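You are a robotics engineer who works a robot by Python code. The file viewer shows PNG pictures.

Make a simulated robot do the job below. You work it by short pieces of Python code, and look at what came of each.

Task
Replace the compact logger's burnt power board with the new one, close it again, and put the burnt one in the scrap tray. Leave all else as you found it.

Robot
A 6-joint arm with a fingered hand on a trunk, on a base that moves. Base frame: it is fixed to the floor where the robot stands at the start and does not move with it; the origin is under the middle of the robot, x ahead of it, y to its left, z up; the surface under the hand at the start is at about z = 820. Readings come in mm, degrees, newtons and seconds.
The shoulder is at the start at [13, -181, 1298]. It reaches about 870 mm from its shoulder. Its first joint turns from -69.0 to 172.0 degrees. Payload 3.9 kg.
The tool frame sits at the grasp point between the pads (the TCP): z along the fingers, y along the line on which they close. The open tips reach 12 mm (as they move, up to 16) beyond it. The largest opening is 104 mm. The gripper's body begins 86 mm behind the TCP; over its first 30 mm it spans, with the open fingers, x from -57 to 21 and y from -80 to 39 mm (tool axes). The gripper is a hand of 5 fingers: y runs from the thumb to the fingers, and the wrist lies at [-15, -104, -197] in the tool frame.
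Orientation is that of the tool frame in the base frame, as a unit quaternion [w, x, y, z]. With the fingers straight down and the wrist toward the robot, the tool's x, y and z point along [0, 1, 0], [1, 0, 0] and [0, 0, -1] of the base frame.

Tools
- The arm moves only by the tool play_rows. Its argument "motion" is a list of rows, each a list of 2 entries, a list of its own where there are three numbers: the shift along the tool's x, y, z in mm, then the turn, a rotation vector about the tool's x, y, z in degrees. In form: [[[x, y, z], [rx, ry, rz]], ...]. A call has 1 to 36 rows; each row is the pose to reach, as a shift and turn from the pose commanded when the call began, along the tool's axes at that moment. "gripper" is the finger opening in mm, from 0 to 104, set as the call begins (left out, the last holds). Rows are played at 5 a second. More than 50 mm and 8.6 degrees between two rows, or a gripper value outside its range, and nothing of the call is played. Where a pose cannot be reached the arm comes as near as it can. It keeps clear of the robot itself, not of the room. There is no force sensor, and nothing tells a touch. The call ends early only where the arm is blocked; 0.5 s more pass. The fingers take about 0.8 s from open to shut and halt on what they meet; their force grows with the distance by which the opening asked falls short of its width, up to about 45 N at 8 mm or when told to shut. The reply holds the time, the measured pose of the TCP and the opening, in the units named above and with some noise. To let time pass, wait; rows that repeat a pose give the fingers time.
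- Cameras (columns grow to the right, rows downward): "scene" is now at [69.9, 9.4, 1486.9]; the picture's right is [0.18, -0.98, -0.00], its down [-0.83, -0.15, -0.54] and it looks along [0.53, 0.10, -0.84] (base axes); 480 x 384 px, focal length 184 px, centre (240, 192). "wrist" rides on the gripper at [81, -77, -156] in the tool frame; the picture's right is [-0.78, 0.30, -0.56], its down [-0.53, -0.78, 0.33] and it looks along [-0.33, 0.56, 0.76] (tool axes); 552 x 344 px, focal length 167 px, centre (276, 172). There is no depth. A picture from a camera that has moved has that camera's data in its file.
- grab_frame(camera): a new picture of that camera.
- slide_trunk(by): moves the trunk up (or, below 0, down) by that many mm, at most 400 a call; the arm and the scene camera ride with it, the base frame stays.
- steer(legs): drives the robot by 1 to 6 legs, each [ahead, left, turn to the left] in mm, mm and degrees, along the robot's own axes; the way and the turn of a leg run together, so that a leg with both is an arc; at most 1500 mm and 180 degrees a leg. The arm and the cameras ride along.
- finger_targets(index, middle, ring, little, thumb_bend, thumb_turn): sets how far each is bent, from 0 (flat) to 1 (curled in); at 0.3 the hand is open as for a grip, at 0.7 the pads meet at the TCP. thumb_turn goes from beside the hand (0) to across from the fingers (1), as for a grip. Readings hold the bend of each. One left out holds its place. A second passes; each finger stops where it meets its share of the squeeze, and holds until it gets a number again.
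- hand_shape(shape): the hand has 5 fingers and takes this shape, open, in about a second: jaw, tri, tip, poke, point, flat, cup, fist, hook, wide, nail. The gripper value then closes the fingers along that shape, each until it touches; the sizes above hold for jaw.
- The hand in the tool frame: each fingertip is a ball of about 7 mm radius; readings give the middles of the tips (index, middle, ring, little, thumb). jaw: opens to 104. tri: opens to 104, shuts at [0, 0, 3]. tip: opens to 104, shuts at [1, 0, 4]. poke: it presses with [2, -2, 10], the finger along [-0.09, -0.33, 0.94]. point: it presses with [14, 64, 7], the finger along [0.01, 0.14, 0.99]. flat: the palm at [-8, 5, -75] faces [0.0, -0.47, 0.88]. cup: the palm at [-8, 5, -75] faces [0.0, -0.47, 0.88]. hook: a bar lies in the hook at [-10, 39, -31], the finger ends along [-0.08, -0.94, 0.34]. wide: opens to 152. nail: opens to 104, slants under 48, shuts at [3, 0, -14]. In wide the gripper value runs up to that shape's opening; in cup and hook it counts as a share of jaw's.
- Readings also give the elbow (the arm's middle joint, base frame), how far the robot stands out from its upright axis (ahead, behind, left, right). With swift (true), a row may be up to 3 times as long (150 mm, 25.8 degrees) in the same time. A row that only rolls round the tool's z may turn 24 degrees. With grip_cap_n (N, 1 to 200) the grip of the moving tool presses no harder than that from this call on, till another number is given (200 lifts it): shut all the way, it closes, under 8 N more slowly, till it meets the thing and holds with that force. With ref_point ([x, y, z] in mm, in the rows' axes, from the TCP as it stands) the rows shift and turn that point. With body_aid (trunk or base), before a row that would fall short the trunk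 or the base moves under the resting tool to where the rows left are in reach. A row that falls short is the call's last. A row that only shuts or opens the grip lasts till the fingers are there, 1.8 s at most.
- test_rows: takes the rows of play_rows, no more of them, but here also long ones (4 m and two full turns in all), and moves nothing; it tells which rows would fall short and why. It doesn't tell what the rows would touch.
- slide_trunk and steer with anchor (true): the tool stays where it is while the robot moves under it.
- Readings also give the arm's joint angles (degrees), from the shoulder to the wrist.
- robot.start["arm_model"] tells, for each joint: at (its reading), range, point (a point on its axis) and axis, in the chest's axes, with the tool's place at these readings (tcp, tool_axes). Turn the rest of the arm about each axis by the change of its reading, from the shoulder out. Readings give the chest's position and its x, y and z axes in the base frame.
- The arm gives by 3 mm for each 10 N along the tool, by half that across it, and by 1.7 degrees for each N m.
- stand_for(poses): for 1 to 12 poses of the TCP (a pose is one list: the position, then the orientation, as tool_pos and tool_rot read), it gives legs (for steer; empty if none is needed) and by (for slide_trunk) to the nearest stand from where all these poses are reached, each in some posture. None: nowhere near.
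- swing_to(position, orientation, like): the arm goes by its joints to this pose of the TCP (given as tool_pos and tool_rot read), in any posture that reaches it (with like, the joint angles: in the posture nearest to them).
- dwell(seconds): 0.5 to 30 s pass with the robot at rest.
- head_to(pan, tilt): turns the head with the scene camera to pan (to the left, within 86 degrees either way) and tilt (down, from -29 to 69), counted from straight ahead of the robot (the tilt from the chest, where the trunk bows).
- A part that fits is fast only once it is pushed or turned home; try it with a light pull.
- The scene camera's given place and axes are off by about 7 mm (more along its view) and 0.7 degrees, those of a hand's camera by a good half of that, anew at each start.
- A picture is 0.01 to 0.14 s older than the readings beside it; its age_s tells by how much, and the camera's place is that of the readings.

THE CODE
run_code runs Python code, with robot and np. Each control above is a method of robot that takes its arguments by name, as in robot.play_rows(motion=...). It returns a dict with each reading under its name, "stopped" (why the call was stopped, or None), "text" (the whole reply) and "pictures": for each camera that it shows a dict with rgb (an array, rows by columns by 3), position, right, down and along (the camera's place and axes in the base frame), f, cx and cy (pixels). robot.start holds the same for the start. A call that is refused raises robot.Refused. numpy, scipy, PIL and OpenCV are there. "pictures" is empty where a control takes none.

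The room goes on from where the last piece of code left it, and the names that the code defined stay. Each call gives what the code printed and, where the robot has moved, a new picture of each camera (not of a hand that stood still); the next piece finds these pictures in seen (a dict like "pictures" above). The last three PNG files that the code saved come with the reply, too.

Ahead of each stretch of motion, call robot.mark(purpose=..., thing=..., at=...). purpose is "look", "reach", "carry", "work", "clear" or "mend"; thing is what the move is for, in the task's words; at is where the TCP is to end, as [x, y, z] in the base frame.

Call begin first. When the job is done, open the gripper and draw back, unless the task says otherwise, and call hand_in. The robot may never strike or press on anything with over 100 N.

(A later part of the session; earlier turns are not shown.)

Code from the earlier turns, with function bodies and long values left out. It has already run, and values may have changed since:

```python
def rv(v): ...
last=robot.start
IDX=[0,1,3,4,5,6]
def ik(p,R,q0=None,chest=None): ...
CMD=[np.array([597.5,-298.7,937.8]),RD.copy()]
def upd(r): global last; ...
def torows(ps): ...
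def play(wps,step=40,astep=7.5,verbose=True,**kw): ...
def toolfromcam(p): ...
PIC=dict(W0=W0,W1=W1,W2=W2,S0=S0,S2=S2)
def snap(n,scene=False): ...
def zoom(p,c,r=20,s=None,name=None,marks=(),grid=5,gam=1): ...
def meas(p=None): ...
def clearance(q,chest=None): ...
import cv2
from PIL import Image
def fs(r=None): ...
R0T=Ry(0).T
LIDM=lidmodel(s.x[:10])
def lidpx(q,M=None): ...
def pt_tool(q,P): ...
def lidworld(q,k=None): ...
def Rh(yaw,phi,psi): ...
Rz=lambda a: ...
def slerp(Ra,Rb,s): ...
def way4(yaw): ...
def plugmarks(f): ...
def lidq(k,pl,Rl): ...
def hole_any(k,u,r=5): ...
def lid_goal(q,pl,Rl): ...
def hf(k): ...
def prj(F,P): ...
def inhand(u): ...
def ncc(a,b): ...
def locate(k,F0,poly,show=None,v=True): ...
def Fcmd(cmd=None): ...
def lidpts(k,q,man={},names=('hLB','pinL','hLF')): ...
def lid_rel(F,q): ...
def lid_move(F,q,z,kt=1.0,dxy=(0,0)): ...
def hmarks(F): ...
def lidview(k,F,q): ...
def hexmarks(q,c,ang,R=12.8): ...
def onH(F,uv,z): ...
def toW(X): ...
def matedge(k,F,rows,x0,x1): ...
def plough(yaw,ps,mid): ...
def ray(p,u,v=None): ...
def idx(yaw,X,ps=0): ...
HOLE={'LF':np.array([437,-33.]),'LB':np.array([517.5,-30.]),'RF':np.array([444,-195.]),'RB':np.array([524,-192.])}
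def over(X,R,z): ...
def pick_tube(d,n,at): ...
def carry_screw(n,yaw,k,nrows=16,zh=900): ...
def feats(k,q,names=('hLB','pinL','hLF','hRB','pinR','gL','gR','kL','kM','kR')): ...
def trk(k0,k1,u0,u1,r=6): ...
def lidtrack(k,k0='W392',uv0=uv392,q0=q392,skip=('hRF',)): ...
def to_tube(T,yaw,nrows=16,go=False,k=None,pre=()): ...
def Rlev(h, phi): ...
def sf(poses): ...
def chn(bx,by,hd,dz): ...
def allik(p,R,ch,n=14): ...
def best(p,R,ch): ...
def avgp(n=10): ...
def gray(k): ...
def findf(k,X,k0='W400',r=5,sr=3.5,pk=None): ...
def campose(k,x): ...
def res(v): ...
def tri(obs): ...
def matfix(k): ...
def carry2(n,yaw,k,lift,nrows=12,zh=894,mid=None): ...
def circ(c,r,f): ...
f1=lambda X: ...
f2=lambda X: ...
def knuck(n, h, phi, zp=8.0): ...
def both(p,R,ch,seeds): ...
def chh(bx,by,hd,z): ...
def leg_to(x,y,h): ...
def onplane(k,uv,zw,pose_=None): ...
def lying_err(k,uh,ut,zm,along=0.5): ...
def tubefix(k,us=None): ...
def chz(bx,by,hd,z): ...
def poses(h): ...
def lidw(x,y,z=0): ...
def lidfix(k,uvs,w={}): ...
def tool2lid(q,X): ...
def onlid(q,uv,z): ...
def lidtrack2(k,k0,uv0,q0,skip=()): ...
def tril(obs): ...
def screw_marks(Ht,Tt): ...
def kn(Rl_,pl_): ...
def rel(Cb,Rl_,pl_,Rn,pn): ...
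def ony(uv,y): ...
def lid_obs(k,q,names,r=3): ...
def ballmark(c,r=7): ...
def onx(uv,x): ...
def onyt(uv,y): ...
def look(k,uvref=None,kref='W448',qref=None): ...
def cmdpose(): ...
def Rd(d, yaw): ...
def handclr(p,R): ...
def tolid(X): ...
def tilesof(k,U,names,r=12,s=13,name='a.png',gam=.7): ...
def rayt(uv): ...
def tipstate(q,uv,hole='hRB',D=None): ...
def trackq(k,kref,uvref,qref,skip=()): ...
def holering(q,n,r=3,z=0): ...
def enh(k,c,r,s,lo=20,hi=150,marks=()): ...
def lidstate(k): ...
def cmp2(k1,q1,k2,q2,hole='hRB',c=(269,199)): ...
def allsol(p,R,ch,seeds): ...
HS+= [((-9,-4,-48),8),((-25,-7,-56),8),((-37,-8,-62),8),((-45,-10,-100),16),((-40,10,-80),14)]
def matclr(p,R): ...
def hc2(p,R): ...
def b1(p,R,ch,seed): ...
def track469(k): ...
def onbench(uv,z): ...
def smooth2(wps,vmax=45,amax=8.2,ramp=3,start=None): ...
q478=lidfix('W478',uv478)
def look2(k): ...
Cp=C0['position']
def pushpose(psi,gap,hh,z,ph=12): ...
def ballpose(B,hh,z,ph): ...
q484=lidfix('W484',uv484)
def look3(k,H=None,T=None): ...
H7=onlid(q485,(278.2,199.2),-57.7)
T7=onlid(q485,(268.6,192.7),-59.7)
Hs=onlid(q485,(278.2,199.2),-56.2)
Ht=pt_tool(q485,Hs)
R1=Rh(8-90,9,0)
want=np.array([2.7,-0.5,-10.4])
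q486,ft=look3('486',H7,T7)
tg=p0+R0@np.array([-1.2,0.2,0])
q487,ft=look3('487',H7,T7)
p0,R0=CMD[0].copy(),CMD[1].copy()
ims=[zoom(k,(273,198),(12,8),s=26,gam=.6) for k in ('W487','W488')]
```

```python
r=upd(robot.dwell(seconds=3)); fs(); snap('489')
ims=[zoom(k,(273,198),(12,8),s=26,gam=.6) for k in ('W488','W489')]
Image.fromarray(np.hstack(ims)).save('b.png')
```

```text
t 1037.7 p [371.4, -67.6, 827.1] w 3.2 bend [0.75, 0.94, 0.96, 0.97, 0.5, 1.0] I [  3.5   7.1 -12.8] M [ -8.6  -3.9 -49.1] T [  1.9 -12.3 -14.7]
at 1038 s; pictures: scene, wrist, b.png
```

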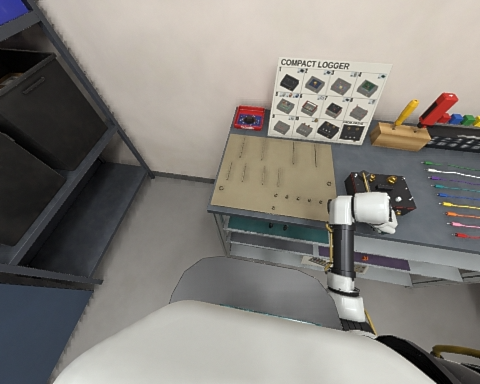

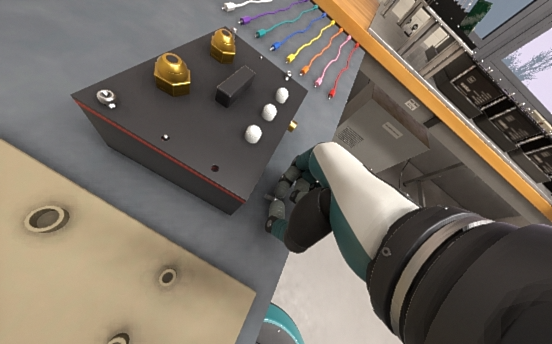

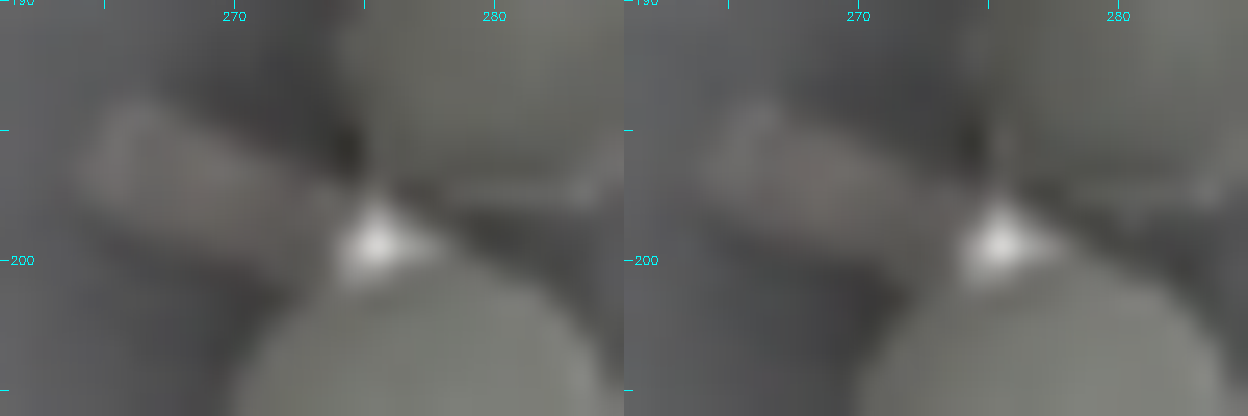

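```python
Hb=pt_tool(q487,onlid(q487,(277.2,199.0),-56.2)); Tb=pt_tool(q487,onlid(q487,(265.8,196.0),-58.2)); print('before',Hb,Tb,np.linalg.norm(Tb-Hb),np.linalg.norm(Hb-Cp),np.linalg.norm(Tb-Cp))
SH3=Cp+rayt((275.9,199.6))*191.0; ST3=Cp+rayt((264.7,195.8))*189.4; sa3=ST3-SH3; print(SH3,ST3,np.linalg.norm(sa3)); sa3/=np.linalg.norm(sa3)
ry=rayt((264.7,195.8)); e=ry-sa3*(ry@sa3); e/=np.linalg.norm(e); d3=sa3*np.cos(np.radians(21))+e*np.sin(np.radians(21)); print(sa3,d3,'elev',np.degrees(np.arcsin(ry@d3)))
HS[0]=((3.5,7.1,-12.8),7.5); HS[1]=((1.9,-12.3,-14.7),8.5)
RI3=Rd(d3,42); pI=np.r_[HOLE['LF']+[0.3,0.3],881.3+8]-RI3@ST3; print(pI,tolid(pI+RI3@Cp),handclr(pI-[0,0,13],RI3))
p0,R0=CMD[0].copy(),CMD[1].copy()
wp=[(p0+[2,0,22],slerp(R0,RI3,.06)),(np.array([380,-62,888.]),slerp(R0,RI3,.3)),(np.array([404,-54,912.]),slerp(R0,RI3,.6)),(pI+[-8,-3,10],slerp(R0,RI3,.92)),(pI,RI3)]
sm=smooth2(wp,vmax=20,amax=7.5); print(len(sm))
q=np.array(last['joint angles'],float)
for a,b,_ in sm:
    q,e=ik(a,b,q); print(a.round(0),round(e,1),q[IDX].round(0),clearance(q),handclr(a,b)[:2],tolid(a+b@ST3).round(0))
t=robot.test_rows(motion=torows([(a,b) for a,b,_ in sm]+[(pI-[0,0,15],RI3)]))['text']; print(t.split('\n')[0])
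```

```text
before [  3.37  -1.27 -10.55] [15.92 -3.38 -6.44] 13.378871408633382 190.26294863047164 187.82058987073557
[ 3.88 -1.96 -9.01] [16.44 -2.93 -4.55] 13.368553049313128
[ 0.94 -0.07  0.33] [0.78 0.08 0.62] elev 16.129867219464455
[450.76 -42.56 899.04] [-191.99  168.48   60.42] (1.7, 'lid', (3.5, 7.1, -12.8))
22
[373. -68. 833.] 0.0 [  2.   6. 109. -30. -94.  77.] (45, 'logger', 13) (18.6, 'bench') [-85.  55. -42.]
[374. -68. 843.] 0.0 [  3.   6. 110. -31. -94.  73.] (51, 'logger', 13) (17.8, 'lid') [-85.  56. -32.]
[375. -68. 853.] 0.0 [  3.   5. 111. -33. -93.  67.] (58, 'logger', 13) (15.5, 'lid') [-84.  58. -22.]
[376. -66. 862.] 0.0 [  2.   4. 113. -35. -90.  60.] (63, 'logger', 13) (14.0, 'lid') [-83.  61. -15.]
[377. -65. 870.] 0.0 [  2.   4. 114. -36. -88.  53.] (69, 'logger', 13) (15.4, 'lid') [-83.  64.  -8.]
[379. -64. 879.] 0.0 [  1.   3. 115. -37. -85.  46.] (75, 'logger', 13) (18.2, 'lid') [-82.  67.  -0.]
[380. -62. 887.] 0.0 [  1.   2. 117. -38. -83.  40.] (81, 'logger', 13) (21.1, 'lid') [-82.  70.   7.]
[384. -61. 892.] 0.0 [  0.   2. 117. -38. -80.  33.] (83, 'logger', 13) (21.7, 'lid') [-80.  72.  11.]
[388. -59. 896.] 0.0 [ -0.   2. 118. -37. -77.  27.] (84, 'logger', 13) (22.6, 'lid') [-77.  74.  14.]
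[392. -58. 900.] 0.0 [ -0.   2. 119. -36. -75.  20.] (86, 'logger', 13) (24.6, 'lid') [-75.  76.  17.]
[396. -57. 904.] 0.0 [ -1.   2. 120. -35. -72.  13.] (87, 'logger', 13) (27.3, 'lid') [-72.  77.  20.]
[400. -55. 908.] 0.0 [ -1.   2. 120. -33. -70.   6.] (89, 'logger', 13) (30.5, 'lid') [-70.  79.  23.]
[404. -54. 912.] 0.0 [ -2.   2. 121. -30. -69.  -1.] (90, 'logger', 13) (33.5, 'lid') [-67.  80.  26.]
[411. -53. 911.] 0.0 [ -2.   3. 121. -27. -66.  -7.] (87, 'logger', 13) (31.1, 'lid') [-63.  80.  24.]
[417. -51. 911.] 0.0 [ -2.   4. 121. -24. -65. -14.] (84, 'logger', 13) (29.4, 'lid') [-58.  81.  23.]
[423. -50. 911.] 0.0 [ -2.   5. 122. -20. -63. -21.] (81, 'logger', 13) (28.4, 'lid') [-53.  81.  21.]
[429. -48. 910.] 0.0 [ -2.   6. 122. -17. -63. -28.] (79, 'logger', 13) (28.0, 'lid') [-49.  81.  20.]
[436. -47. 910.] 0.0 [ -2.   8. 122. -12. -62. -35.] (76, 'logger', 13) (27.4, 'lid') [-44.  81.  19.]
[442. -46. 909.] 0.0 [ -2.   9. 122.  -8. -62. -42.] (74, 'logger', 13) (26.2, 'lid') [-39.  81.  18.]
[446. -44. 904.] 0.0 [ -2.  10. 121.  -5. -61. -47.] (68, 'logger', 13) (20.7, 'lid') [-36.  81.  13.]
[449. -43. 901.] 0.0 [ -2.  11. 121.  -2. -61. -52.] (63, 'logger', 13) (16.5, 'lid') [-34.  81.   9.]
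[451. -43. 899.] 0.0 [ -2.  12. 121.  -1. -61. -53.] (61, 'logger', 13) (14.7, 'lid') [-32.  81.   8.]
every row is in reach
at 1038 s; pictures: scene, wrist
```

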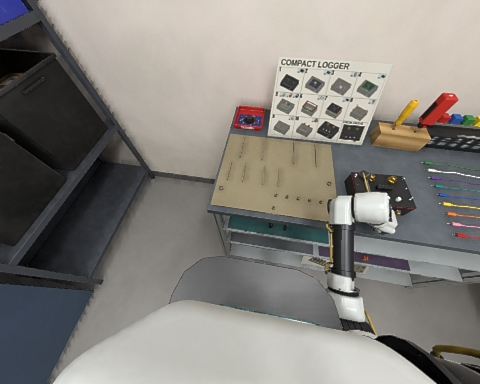

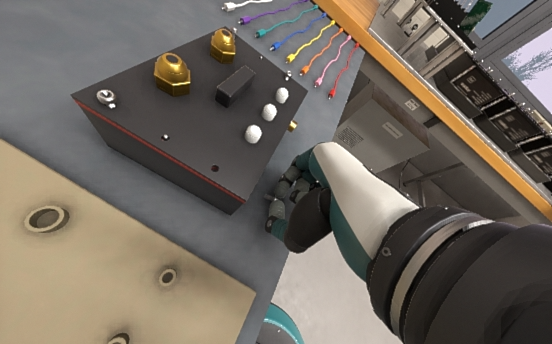

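```python
robot.mark(purpose="carry", thing="screw", at=pI.round(1).tolist())
play(sm,astep=8.55); fs(); snap('490')
q490=lidq('W490',np.array([476.3,-113.8,881.6]),Rz(3.1)); U0=lidpx(q490)
zoom('W490',(266,196),(20,16),name='a.png',gam=.6,marks=[holering(q490,'hLF')]+screw_marks(SH3,ST3))
tilesof('W490',U0,['hLF','pinLt','sLB','cLF','gL','cLB','kL','kM','kR','sRF','pinRt','cRF'],r=11,s=14,name='b.png')
```

```text
t 1042.4 stop None pos [450.1 -43.5 899.1] err [-0.7 -0.9  0.1] rerr [0.2 0.2 0.1] w 3.2 q [-1.7, 10.9, 0.0, 121.1, -1.4, -61.6, -53.8]
t 1042.4 p [450.1, -43.5, 899.1] w 3.2 bend [0.75, 0.94, 0.96, 0.97, 0.5, 1.0] I [  3.5   7.1 -12.8] M [ -8.6  -3.9 -49.1] T [  1.9 -12.3 -14.7]
a.png origin 246 180 scale 31
at 1042 s; pictures: scene, wrist, a.png, b.png
```

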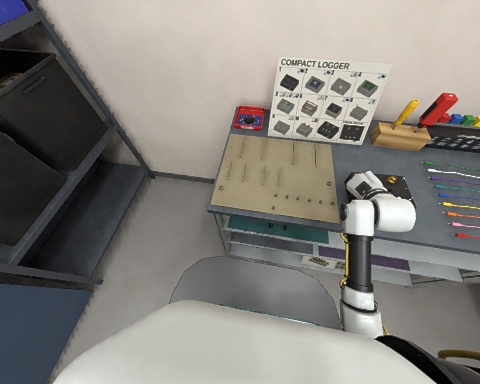

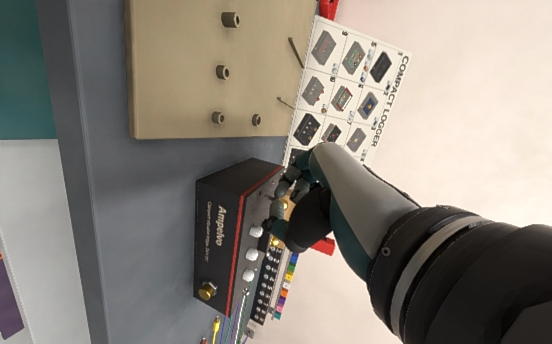

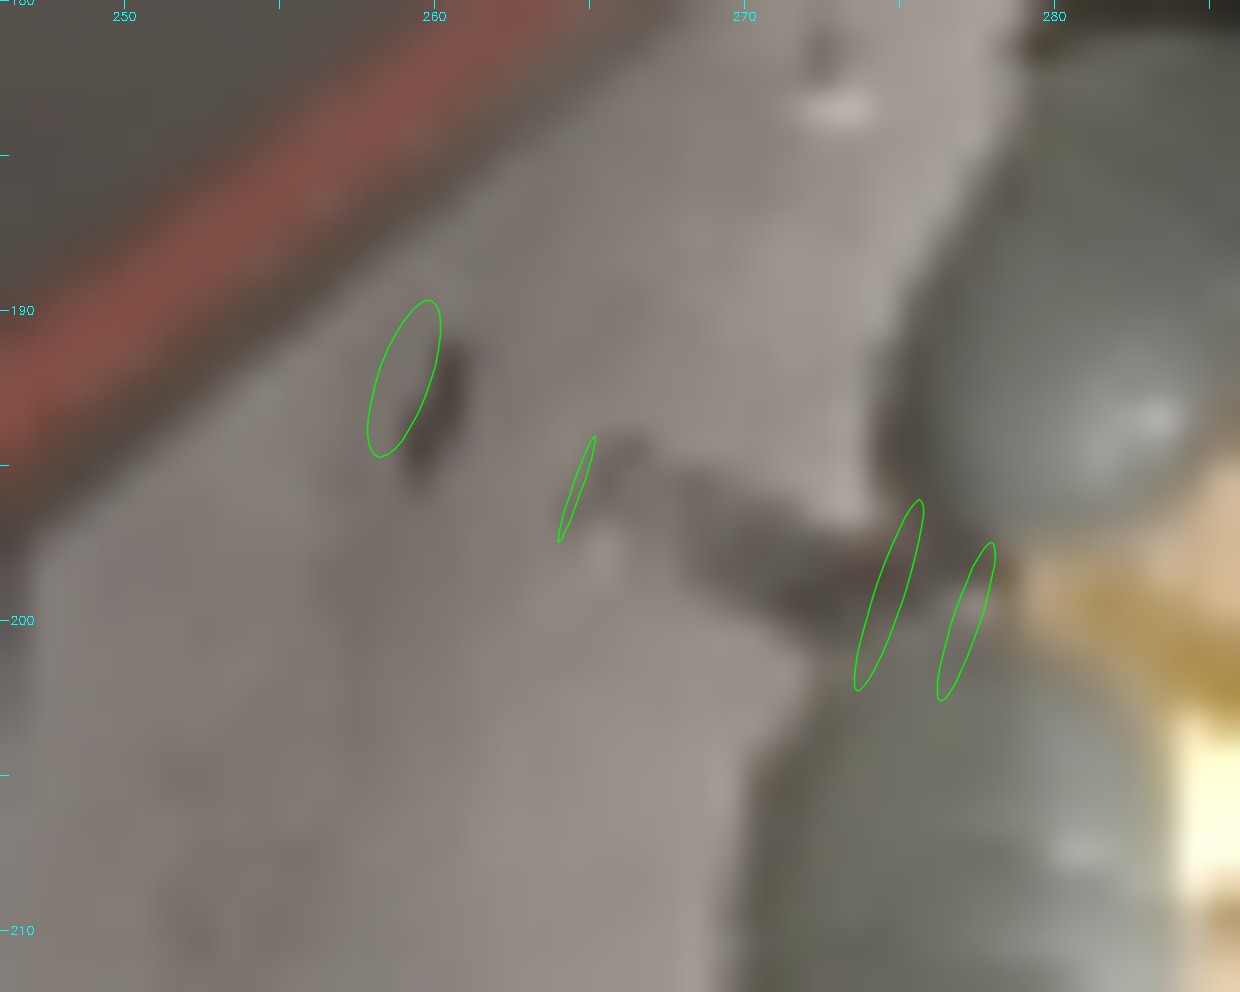

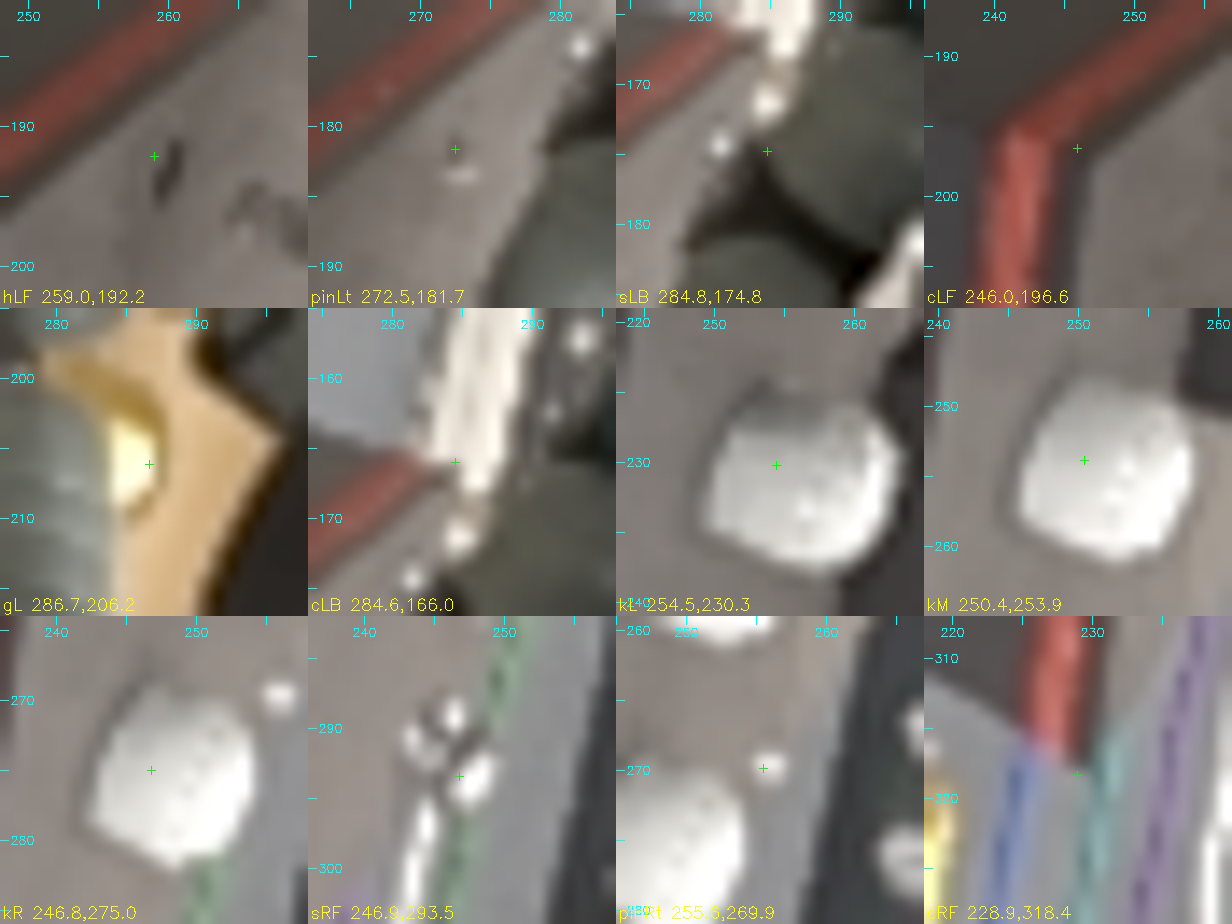

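```python
uv490={'hLF':(259.9,193.4),'pinLt':(272.9,182.6),'cLF':(247.1,197.7),'kL':(256.0,231.0),'kM':(252.0,254.4),'kR':(248.2,275.5),'pinRt':(255.9,269.7),'cRF':(229.5,318.0)}
q490=lidfix('W490',uv490); lidworld(q490,'W490')
BM_={'bLF':(-64.6,89.6,-61.7),'bRF':(-64.6,-89.6,-61.7),'bLB':(64.6,89.6,-61.7),'cLB':LIDM['cLB']}
tiles=[]
for k,q in (('W490',q490),('W478',q478),('W484',q484)):
    Ub=lidpx(q,BM_)
    for n in BM_:
        c=Ub[n]; im=zoom(k,c,9,s=17,marks=[c],gam=.6); cv2.putText(im,f'{k} {n} {c[0]:.1f},{c[1]:.1f}',(2,300),0,.5,(255,255,0),1); tiles.append(im)
Image.fromarray(np.vstack([np.hstack(tiles[i:i+4]) for i in range(0,12,4)])).save('a.png')
X,u,v=tipstate(q490,(265.0,195.9),'hLF',D=190.3)
```

```text
W490 {'hLF': 0.2, 'pinLt': 0.1, 'cLF': 0.1, 'kL': 0.8, 'kM': 0.9, 'kR': 0.9, 'pinRt': 0.2, 'cRF': 0.2} rot [ 0.1 -0.2  0.1]
  lid world [ 478.2 -115.6  881.9] [0.1 0.1 3.1] corner z {'cLF': 882.1, 'cRF': 881.7, 'cLB': 882.0, 'cRB': 881.6}
  tip-hole lid [-2.59  0.31  7.58]  far -2.42 left -0.98 up 7.58
at 1042 s; pictures: a.png
```

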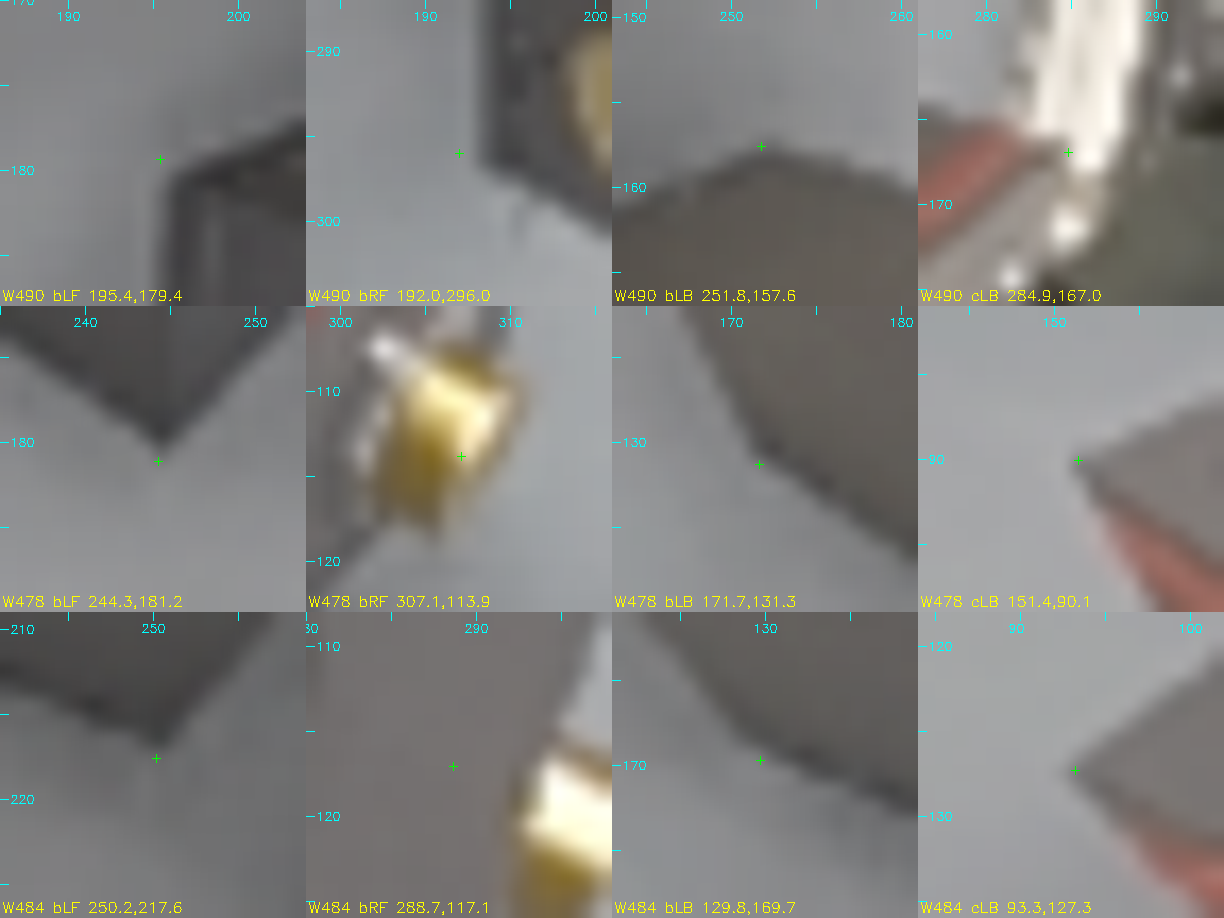

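```python
LIDM.update({'bLF':(-64.5,89.5,-61.0),'bRF':(-64.5,-89.5,-61.0),'bLB':(64.5,89.5,-61.0)})
uv490.update({'bLF':(196.1,180.1),'bRF':(193.0,296.7),'bLB':(251.9,157.9),'cLB':(285.2,166.8)})
q490=lidfix('W490',uv490); lidworld(q490,'W490')
TIPUV=(265.0,195.9); DT3=190.3
X,u,v=tipstate(q490,TIPUV,'hLF',D=DT3)
pm,Rm=meas(PIC['W490']); print('by arm',tolid(pm+Rm@ST3)-np.array(LIDM['hLF'],float),(tolid(pm+Rm@ST3)-np.array(LIDM['hLF'],float))@u)
```

```text
W490 {'hLF': 0.1, 'pinLt': 0.1, 'cLF': 0.2, 'kL': 0.6, 'kM': 0.7, 'kR': 0.6, 'pinRt': 0.3, 'cRF': 0.6, 'bLF': 0.2, 'bRF': 0.3, 'bLB': 0.1, 'cLB': 0.5} rot [ 0.1 -0.1  0.2]
  lid world [ 478.3 -115.7  882. ] [-0.   0.2  3.1] corner z {'cLF': 882.2, 'cRF': 882.2, 'cLB': 881.8, 'cRB': 881.9}
  tip-hole lid [-2.72  0.42  7.58]  far -2.59 left -0.95 up 7.58
by arm [-1.1  -1.27  8.01] -0.34780693116499667
at 1042 s; pictures: none, as the robot has not moved
```

```python
def track490(k):
    kref,uvref,qref='W490',uv490,q490
    pt,Rt=toolfromcam(PIC[kref]); plw=pt+Rt@qref[:3]; Rlw=Rt@R0T@rv(qref[3:]); U=lidpx(lidq(k,plw,Rlw)); U0=lidpx(qref); o={}
    for n in uvref:
        if n in ('hLF','cLB','pinLt','pinRt'): continue
        try: c,uu=trk(kref,k,uvref[n],U[n]+np.array(uvref[n])-U0[n],r=7 if n[0]=='k' else 5)
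        except Exception as e: continue
        if c>0.85: o[n]=uu-(np.array(uvref[n])-U0[n])
    q=lidfix(k,o); lidworld(q,k); return q
def go(goal,X,fr=((.7,.4),(1,.8),(1,1)),purpose='carry'):
    d=Rz(3.1)@(u*goal[0]+v*goal[1]+[0,0,goal[2]]-X); p0,R0=CMD[0].copy(),CMD[1].copy(); print('move',d.round(2))
    robot.mark(purpose=purpose, thing="screw", at=(p0+d).round(1).tolist())
    play([(p0+d*np.array([s,s,sz]),R0,60) for s,sz in fr])
def see(k,prev):
    global X,u,v
    snap(k); fs(); q=track490('W'+k); X,u,v=tipstate(q,TIPUV,'hLF',D=DT3); print('  hole px',lidpx(q)['hLF'])
    mk=[holering(q,'hLF')]
    ims=[enh(kk,(269,197),(14,10),22,lo=10,hi=130,marks=m) for kk,m in (('W'+prev,()),('W'+k,()),('W'+prev,screw_marks(SH3,ST3)),('W'+k,mk+screw_marks(SH3,ST3)))]
    Image.fromarray(np.vstack([np.hstack(ims[:2]),np.hstack(ims[2:])])).save('a.png'); return q
go((-1.3,0,2.0),X); q491=see('491','490')
```

```text
move [ 1.57  0.29 -5.58]
t 1043.5 stop None pos [451.  -42.5 892.9] err [-1.3 -0.2 -0.6] rerr [0.2 0.1 0.1] w 3.2 q [-1.7, 10.4, 0.0, 120.1, -1.7, -60.5, -53.9]
t 1043.5 p [451.0, -42.5, 892.9] w 3.2 bend [0.75, 0.94, 0.96, 0.97, 0.5, 1.0] I [  3.5   7.1 -12.8] M [ -8.6  -3.9 -49.1] T [  1.9 -12.3 -14.7]
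W491 {'cLF': 0.1, 'kL': 0.3, 'kM': 0.4, 'kR': 0.2, 'cRF': 0.1, 'bLF': 0.2, 'bRF': 0.2, 'bLB': 0.1} rot [ 0.2 -0.1  0.1]
  lid world [ 478.3 -114.8  881.8] [0.1 0.1 3.1] corner z {'cLF': 882.2, 'cRF': 881.7, 'cLB': 881.9, 'cRB': 881.5}
  tip-hole lid [-1.27  1.58  1.95]  far -1.88 left 0.78 up 1.95
  hole px [263.64 196.17]
at 1044 s; pictures: scene, wrist, a.png
```

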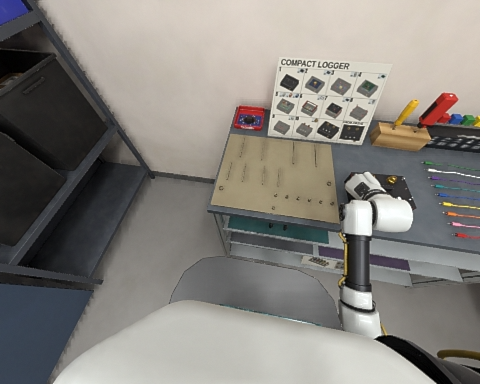

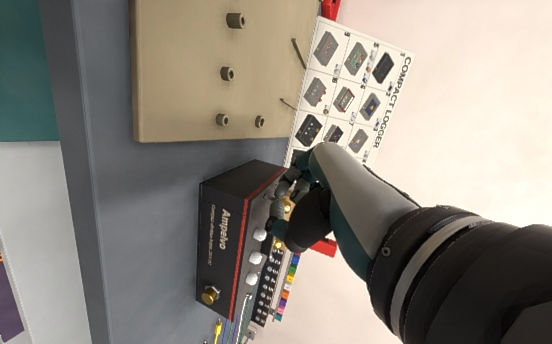

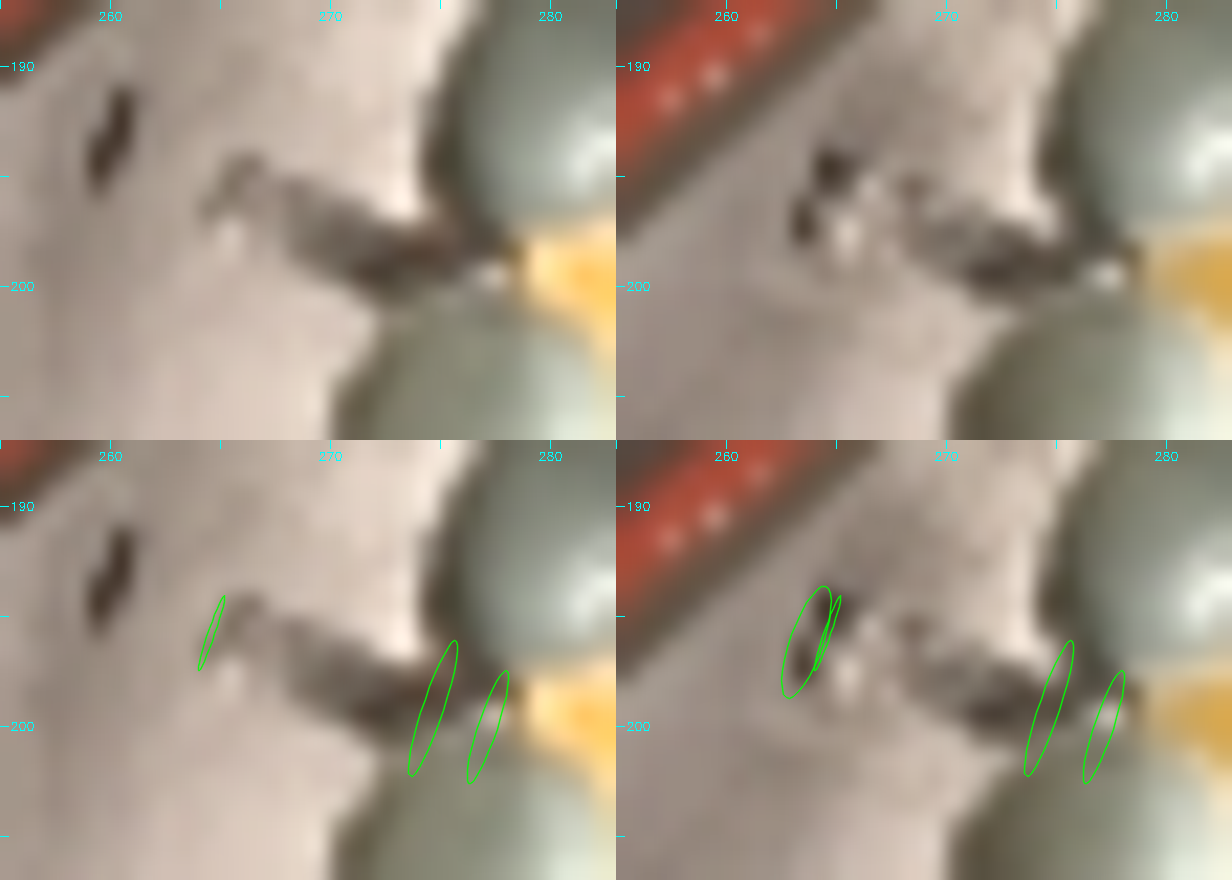

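```python
go((-1.2,0.1,0.0),X,fr=((1,.3),(1,.7),(1,1)),purpose='work'); q492=see('492','491')
```

```text
move [ 0.31 -0.9  -1.95]
t 1044.3 stop None pos [451.2 -41.9 891.9] err [-1.4  1.3  0.4] rerr [0.2 0.1 0.1] w 3.2 q [-1.9, 10.6, 0.0, 119.9, -1.7, -60.2, -53.8]
t 1044.3 p [451.2, -41.9, 891.9] w 3.2 bend [0.75, 0.94, 0.96, 0.97, 0.5, 1.0] I [  3.5   7.1 -12.8] M [ -8.6  -3.9 -49.1] T [  1.9 -12.3 -14.7]
W492 {'cLF': 0.0, 'kL': 0.2, 'kM': 0.1, 'kR': 0.2, 'cRF': 0.2, 'bLF': 0.1, 'bRF': 0.2, 'bLB': 0.2} rot [-0.  -0.1  0. ]
  lid world [ 478.2 -114.6  882.5] [ 0.  -0.1  3. ] corner z {'cLF': 882.5, 'cRF': 882.4, 'cLB': 882.7, 'cRB': 882.5}
  tip-hole lid [-1.27  0.65  0.22]  far -1.42 left -0.05 up 0.22
  hole px [265.17 195.91]
at 1044 s; pictures: scene, wrist, a.png
```

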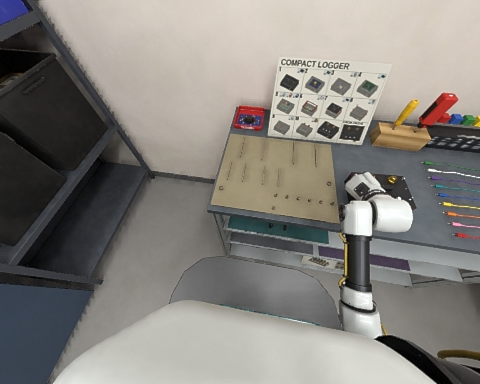

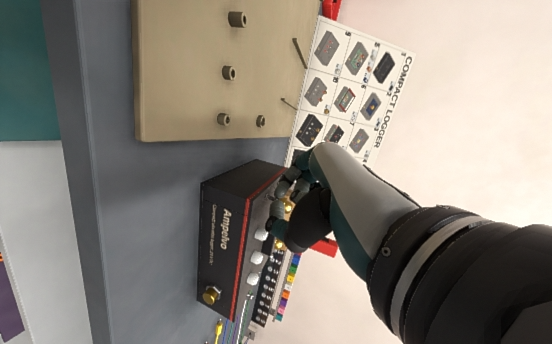

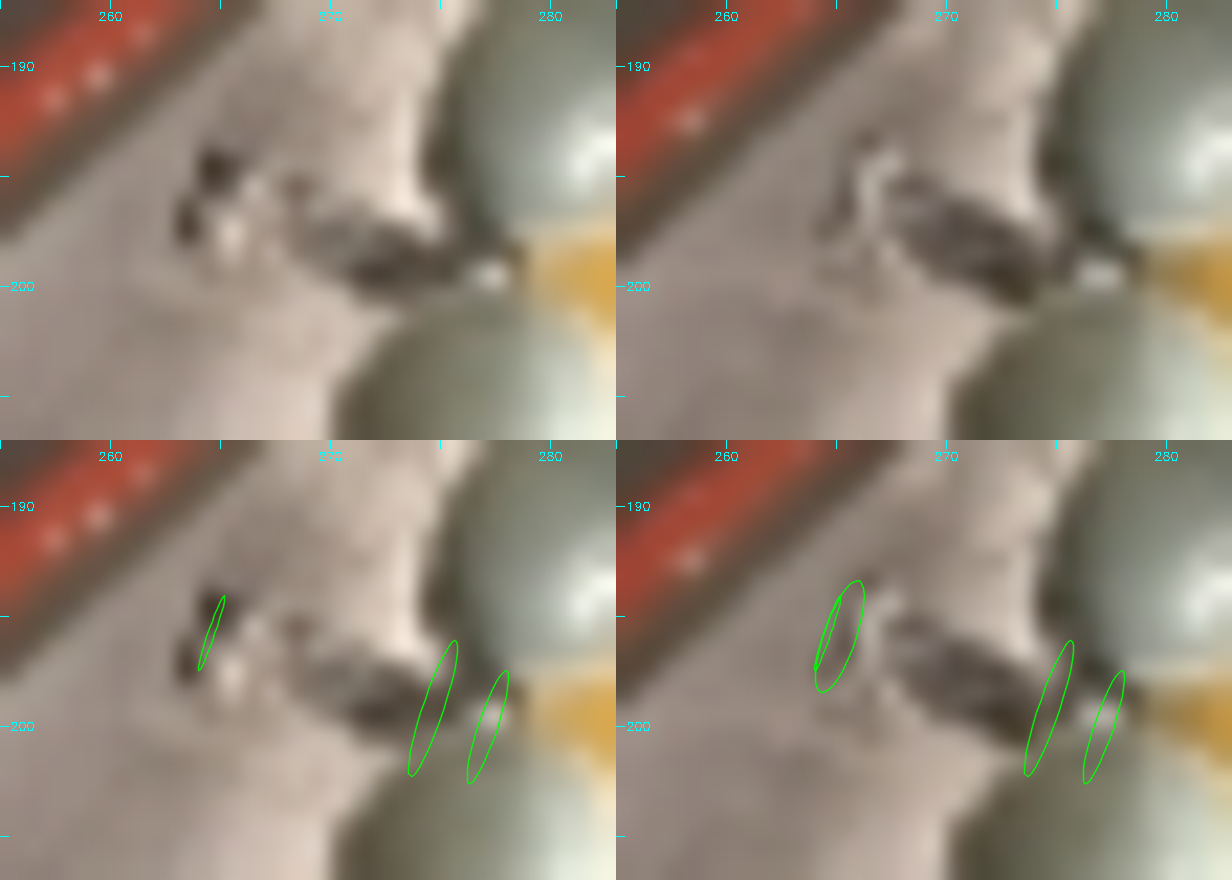

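```python
go((-0.5,0.0,-1.1),X,fr=((.8,.2),(1,.6),(1,1)),purpose='work'); q493=see('493','492')
```

```text
move [ 0.85 -0.36 -1.32]
t 1044.9 stop None pos [452.2 -42.6 890.5] err [-1.3  0.9  0.3] rerr [0.2 0.1 0.1] w 3.2 q [-1.8, 10.5, 0.0, 119.6, -1.7, -60.0, -53.9]
t 1044.9 p [452.2, -42.6, 890.5] w 3.2 bend [0.75, 0.94, 0.96, 0.97, 0.5, 1.0] I [  3.5   7.1 -12.8] M [ -8.6  -3.9 -49.1] T [  1.9 -12.3 -14.7]
W493 {'cLF': 0.1, 'kL': 0.3, 'kM': 0.2, 'kR': 0.3, 'cRF': 0.2, 'bLF': 0.1, 'bRF': 0.1, 'bLB': 0.1} rot [ 0.  -0.2  0.1]
  lid world [ 477.8 -115.4  881.8] [0.1 0.  3.1] corner z {'cLF': 881.9, 'cRF': 881.7, 'cLB': 881.8, 'cRB': 881.7}
  tip-hole lid [-0.65  0.8  -0.45]  far -0.95 left 0.39 up -0.45
  hole px [265.47 196.43]
at 1045 s; pictures: scene, wrist, a.png
```

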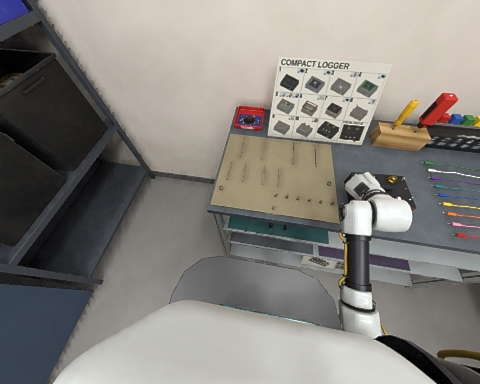

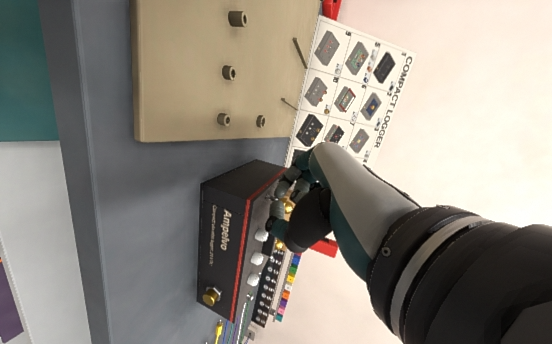

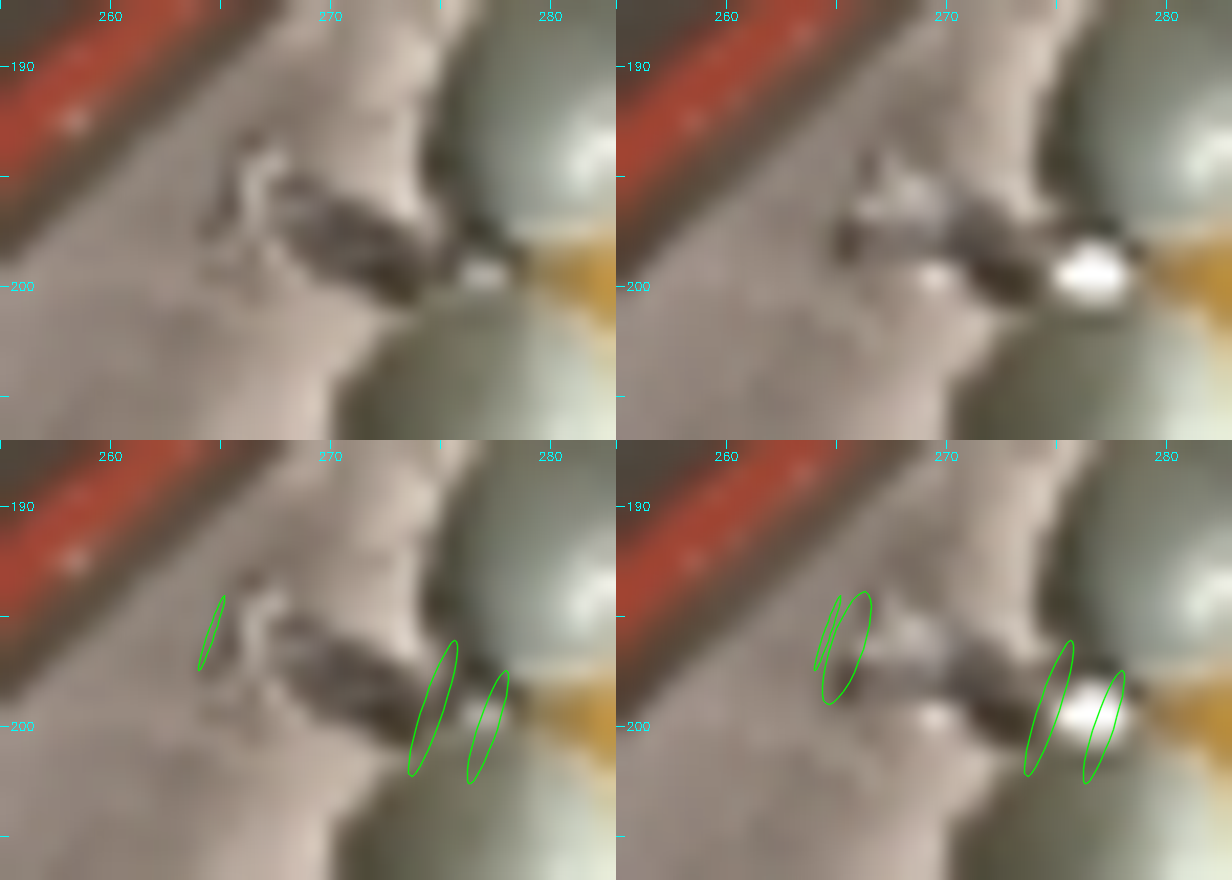

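```python
go((X@u-1.3,0.1,X[2]-1.4),X,fr=((.6,.3),(1,.7),(1,1)),purpose='work'); q494=see('494','493')
```

```text
move [-1.3  0.3 -1.4]
t 1045.7 stop None pos [452.3 -42.8 888.1] err [ 0.1  0.4 -0.7] rerr [0.2 0.1 0.1] w 3.2 q [-2.1, 10.3, 0.0, 119.6, -1.9, -59.6, -53.9]
t 1045.7 p [452.3, -42.8, 888.1] w 3.2 bend [0.75, 0.94, 0.96, 0.97, 0.5, 1.0] I [  3.5   7.1 -12.8] M [ -8.6  -3.9 -49.1] T [  1.9 -12.3 -14.7]
W494 {'cLF': 0.0, 'kL': 0.4, 'kM': 0.4, 'kR': 0.2, 'cRF': 0.3, 'bLF': 0.1, 'bRF': 0.3, 'bLB': 0.1} rot [ 0.1 -0.1  0.1]
  lid world [ 479.  -115.1  881.1] [0.1 0.1 3. ] corner z {'cLF': 881.4, 'cRF': 881.2, 'cLB': 881.1, 'cRB': 880.9}
  tip-hole lid [-1.68  1.35 -2.57]  far -2.13 left 0.37 up -2.57
  hole px [267.46 197.08]
at 1046 s; pictures: scene, wrist, a.png
```

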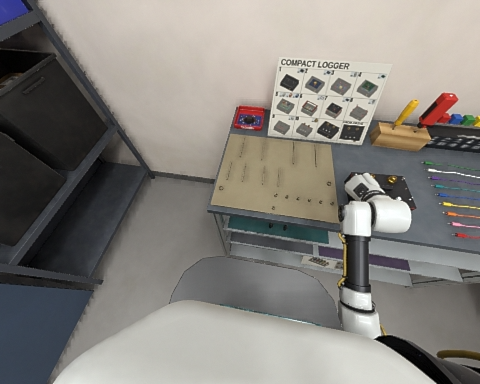

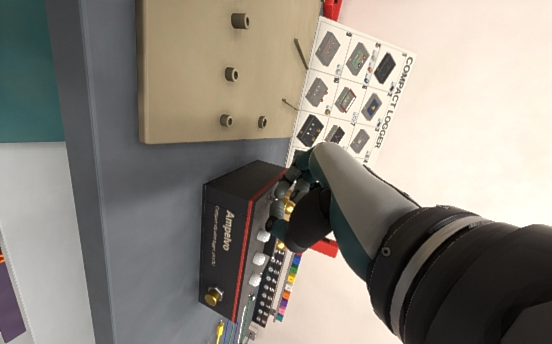

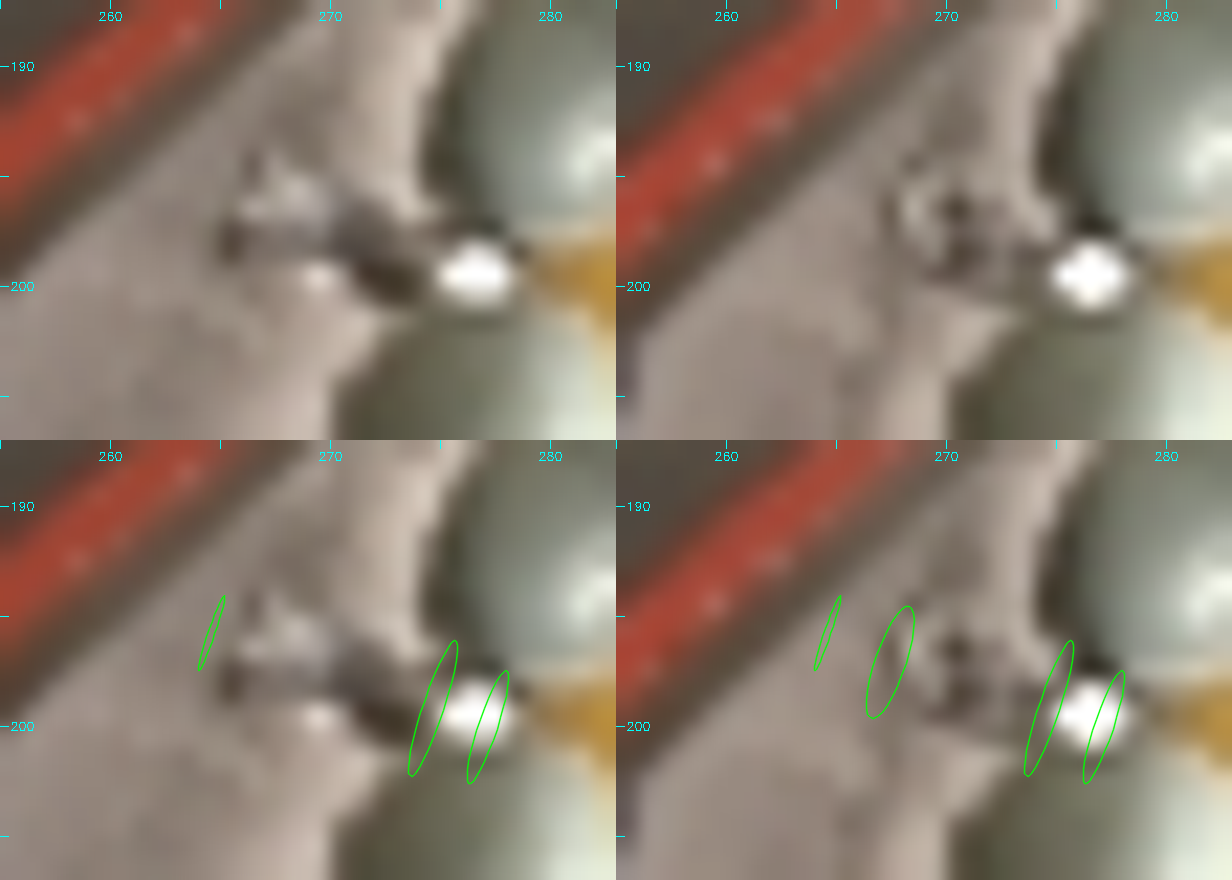

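```python
import inspect
go((-3.6,0.3,-3.9),X,fr=((.5,.4),(1,1),(1,1)),purpose='work'); q=see('495','494')
```

```text
move [-1.36  0.58 -1.33]
t 1046.6 stop None pos [449.6 -42.8 887.6] err [-1.2 -0.1  0.1] rerr [0.2 0.1 0.1] w 3.1 q [-2.4, 10.4, 0.0, 119.7, -1.9, -59.5, -53.8]
t 1046.6 p [449.6, -42.8, 887.6] w 3.1 bend [0.75, 0.94, 0.96, 0.97, 0.5, 1.0] I [  3.5   7.1 -12.8] M [ -8.6  -3.9 -49.1] T [  1.9 -12.3 -14.7]
W495 {'cLF': 0.3, 'kL': 0.5, 'kM': 0.3, 'kR': 0.2, 'cRF': 0.2, 'bLF': 0.3, 'bRF': 0.1, 'bLB': 0.1} rot [ 0.2 -0.1  0.1]
  lid world [ 478.8 -114.4  882. ] [0.1 0.1 3. ] corner z {'cLF': 882.3, 'cRF': 881.9, 'cLB': 882.0, 'cRB': 881.6}
  tip-hole lid [-3.09  1.14 -3.51]  far -3.26 left -0.49 up -3.51
  hole px [268.7  196.69]
at 1047 s; pictures: scene, wrist, a.png
```

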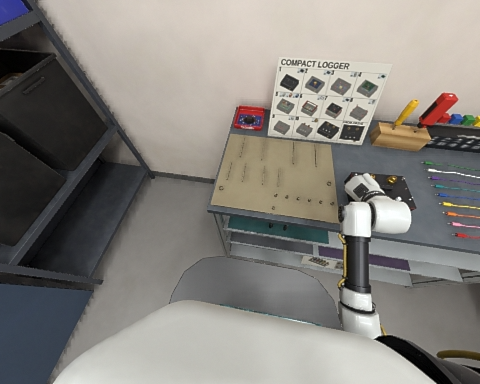

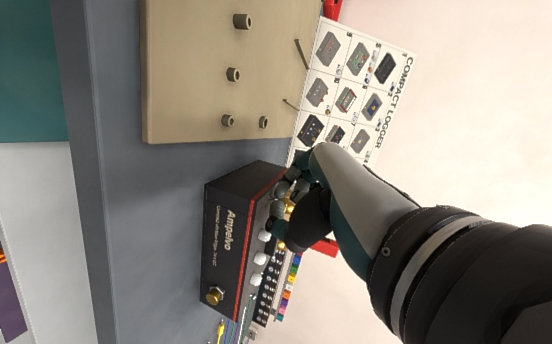

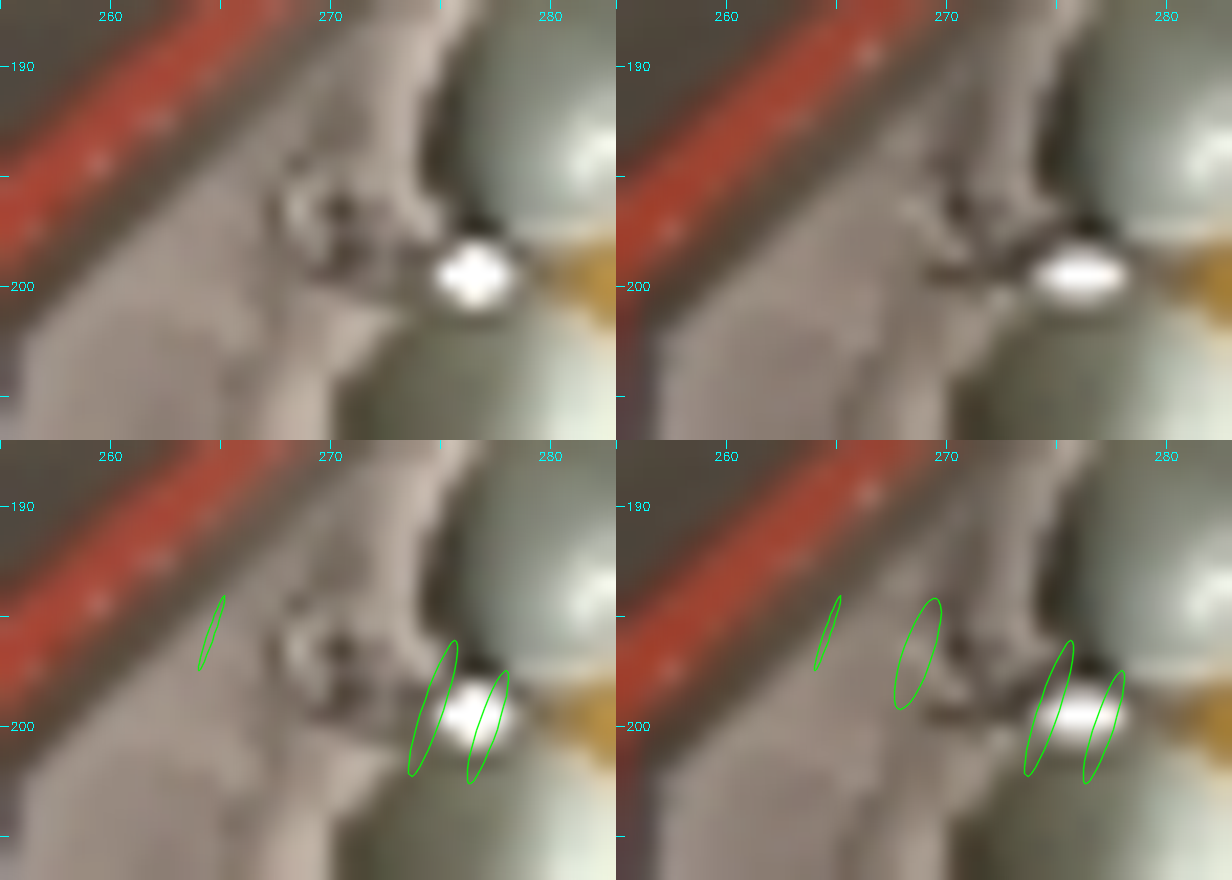

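```python
go((-3.8,-0.2,-5.1),X,fr=((.5,.5),(1,1),(1,1)),purpose='work'); q=see('496','495')
```

```text
move [-0.36  0.5  -1.59]
t 1047.7 stop None pos [448.8 -41.1 884.3] err [-1.7  1.1 -1.6] rerr [0.2 0.1 0.1] w 4.5 q [-2.6, 10.1, 0.0, 119.5, -2.1, -59.1, -53.9]
t 1047.7 p [448.8, -41.1, 884.3] w 4.5 bend [0.75, 0.94, 0.96, 0.97, 0.5, 1.0] I [  5.    7.6 -14. ] M [ -8.6  -3.9 -49.1] T [  1.7 -10.7 -14.8]
W496 {'cLF': 0.3, 'kL': 0.3, 'kM': 0.2, 'kR': 0.3, 'bLF': 0.4, 'bRF': 0.1, 'bLB': 0.2} rot [-0.1 -0.1 -0. ]
  lid world [ 478.2 -114.6  881.5] [ 0.  -0.1  3. ] corner z {'cLF': 881.4, 'cRF': 881.4, 'cLB': 881.7, 'cRB': 881.6}
  tip-hole lid [-3.55  1.85 -6.19]  far -4.0 left -0.09 up -6.19
  hole px [270.91 197.82]
at 1048 s; pictures: scene, wrist, a.png
```

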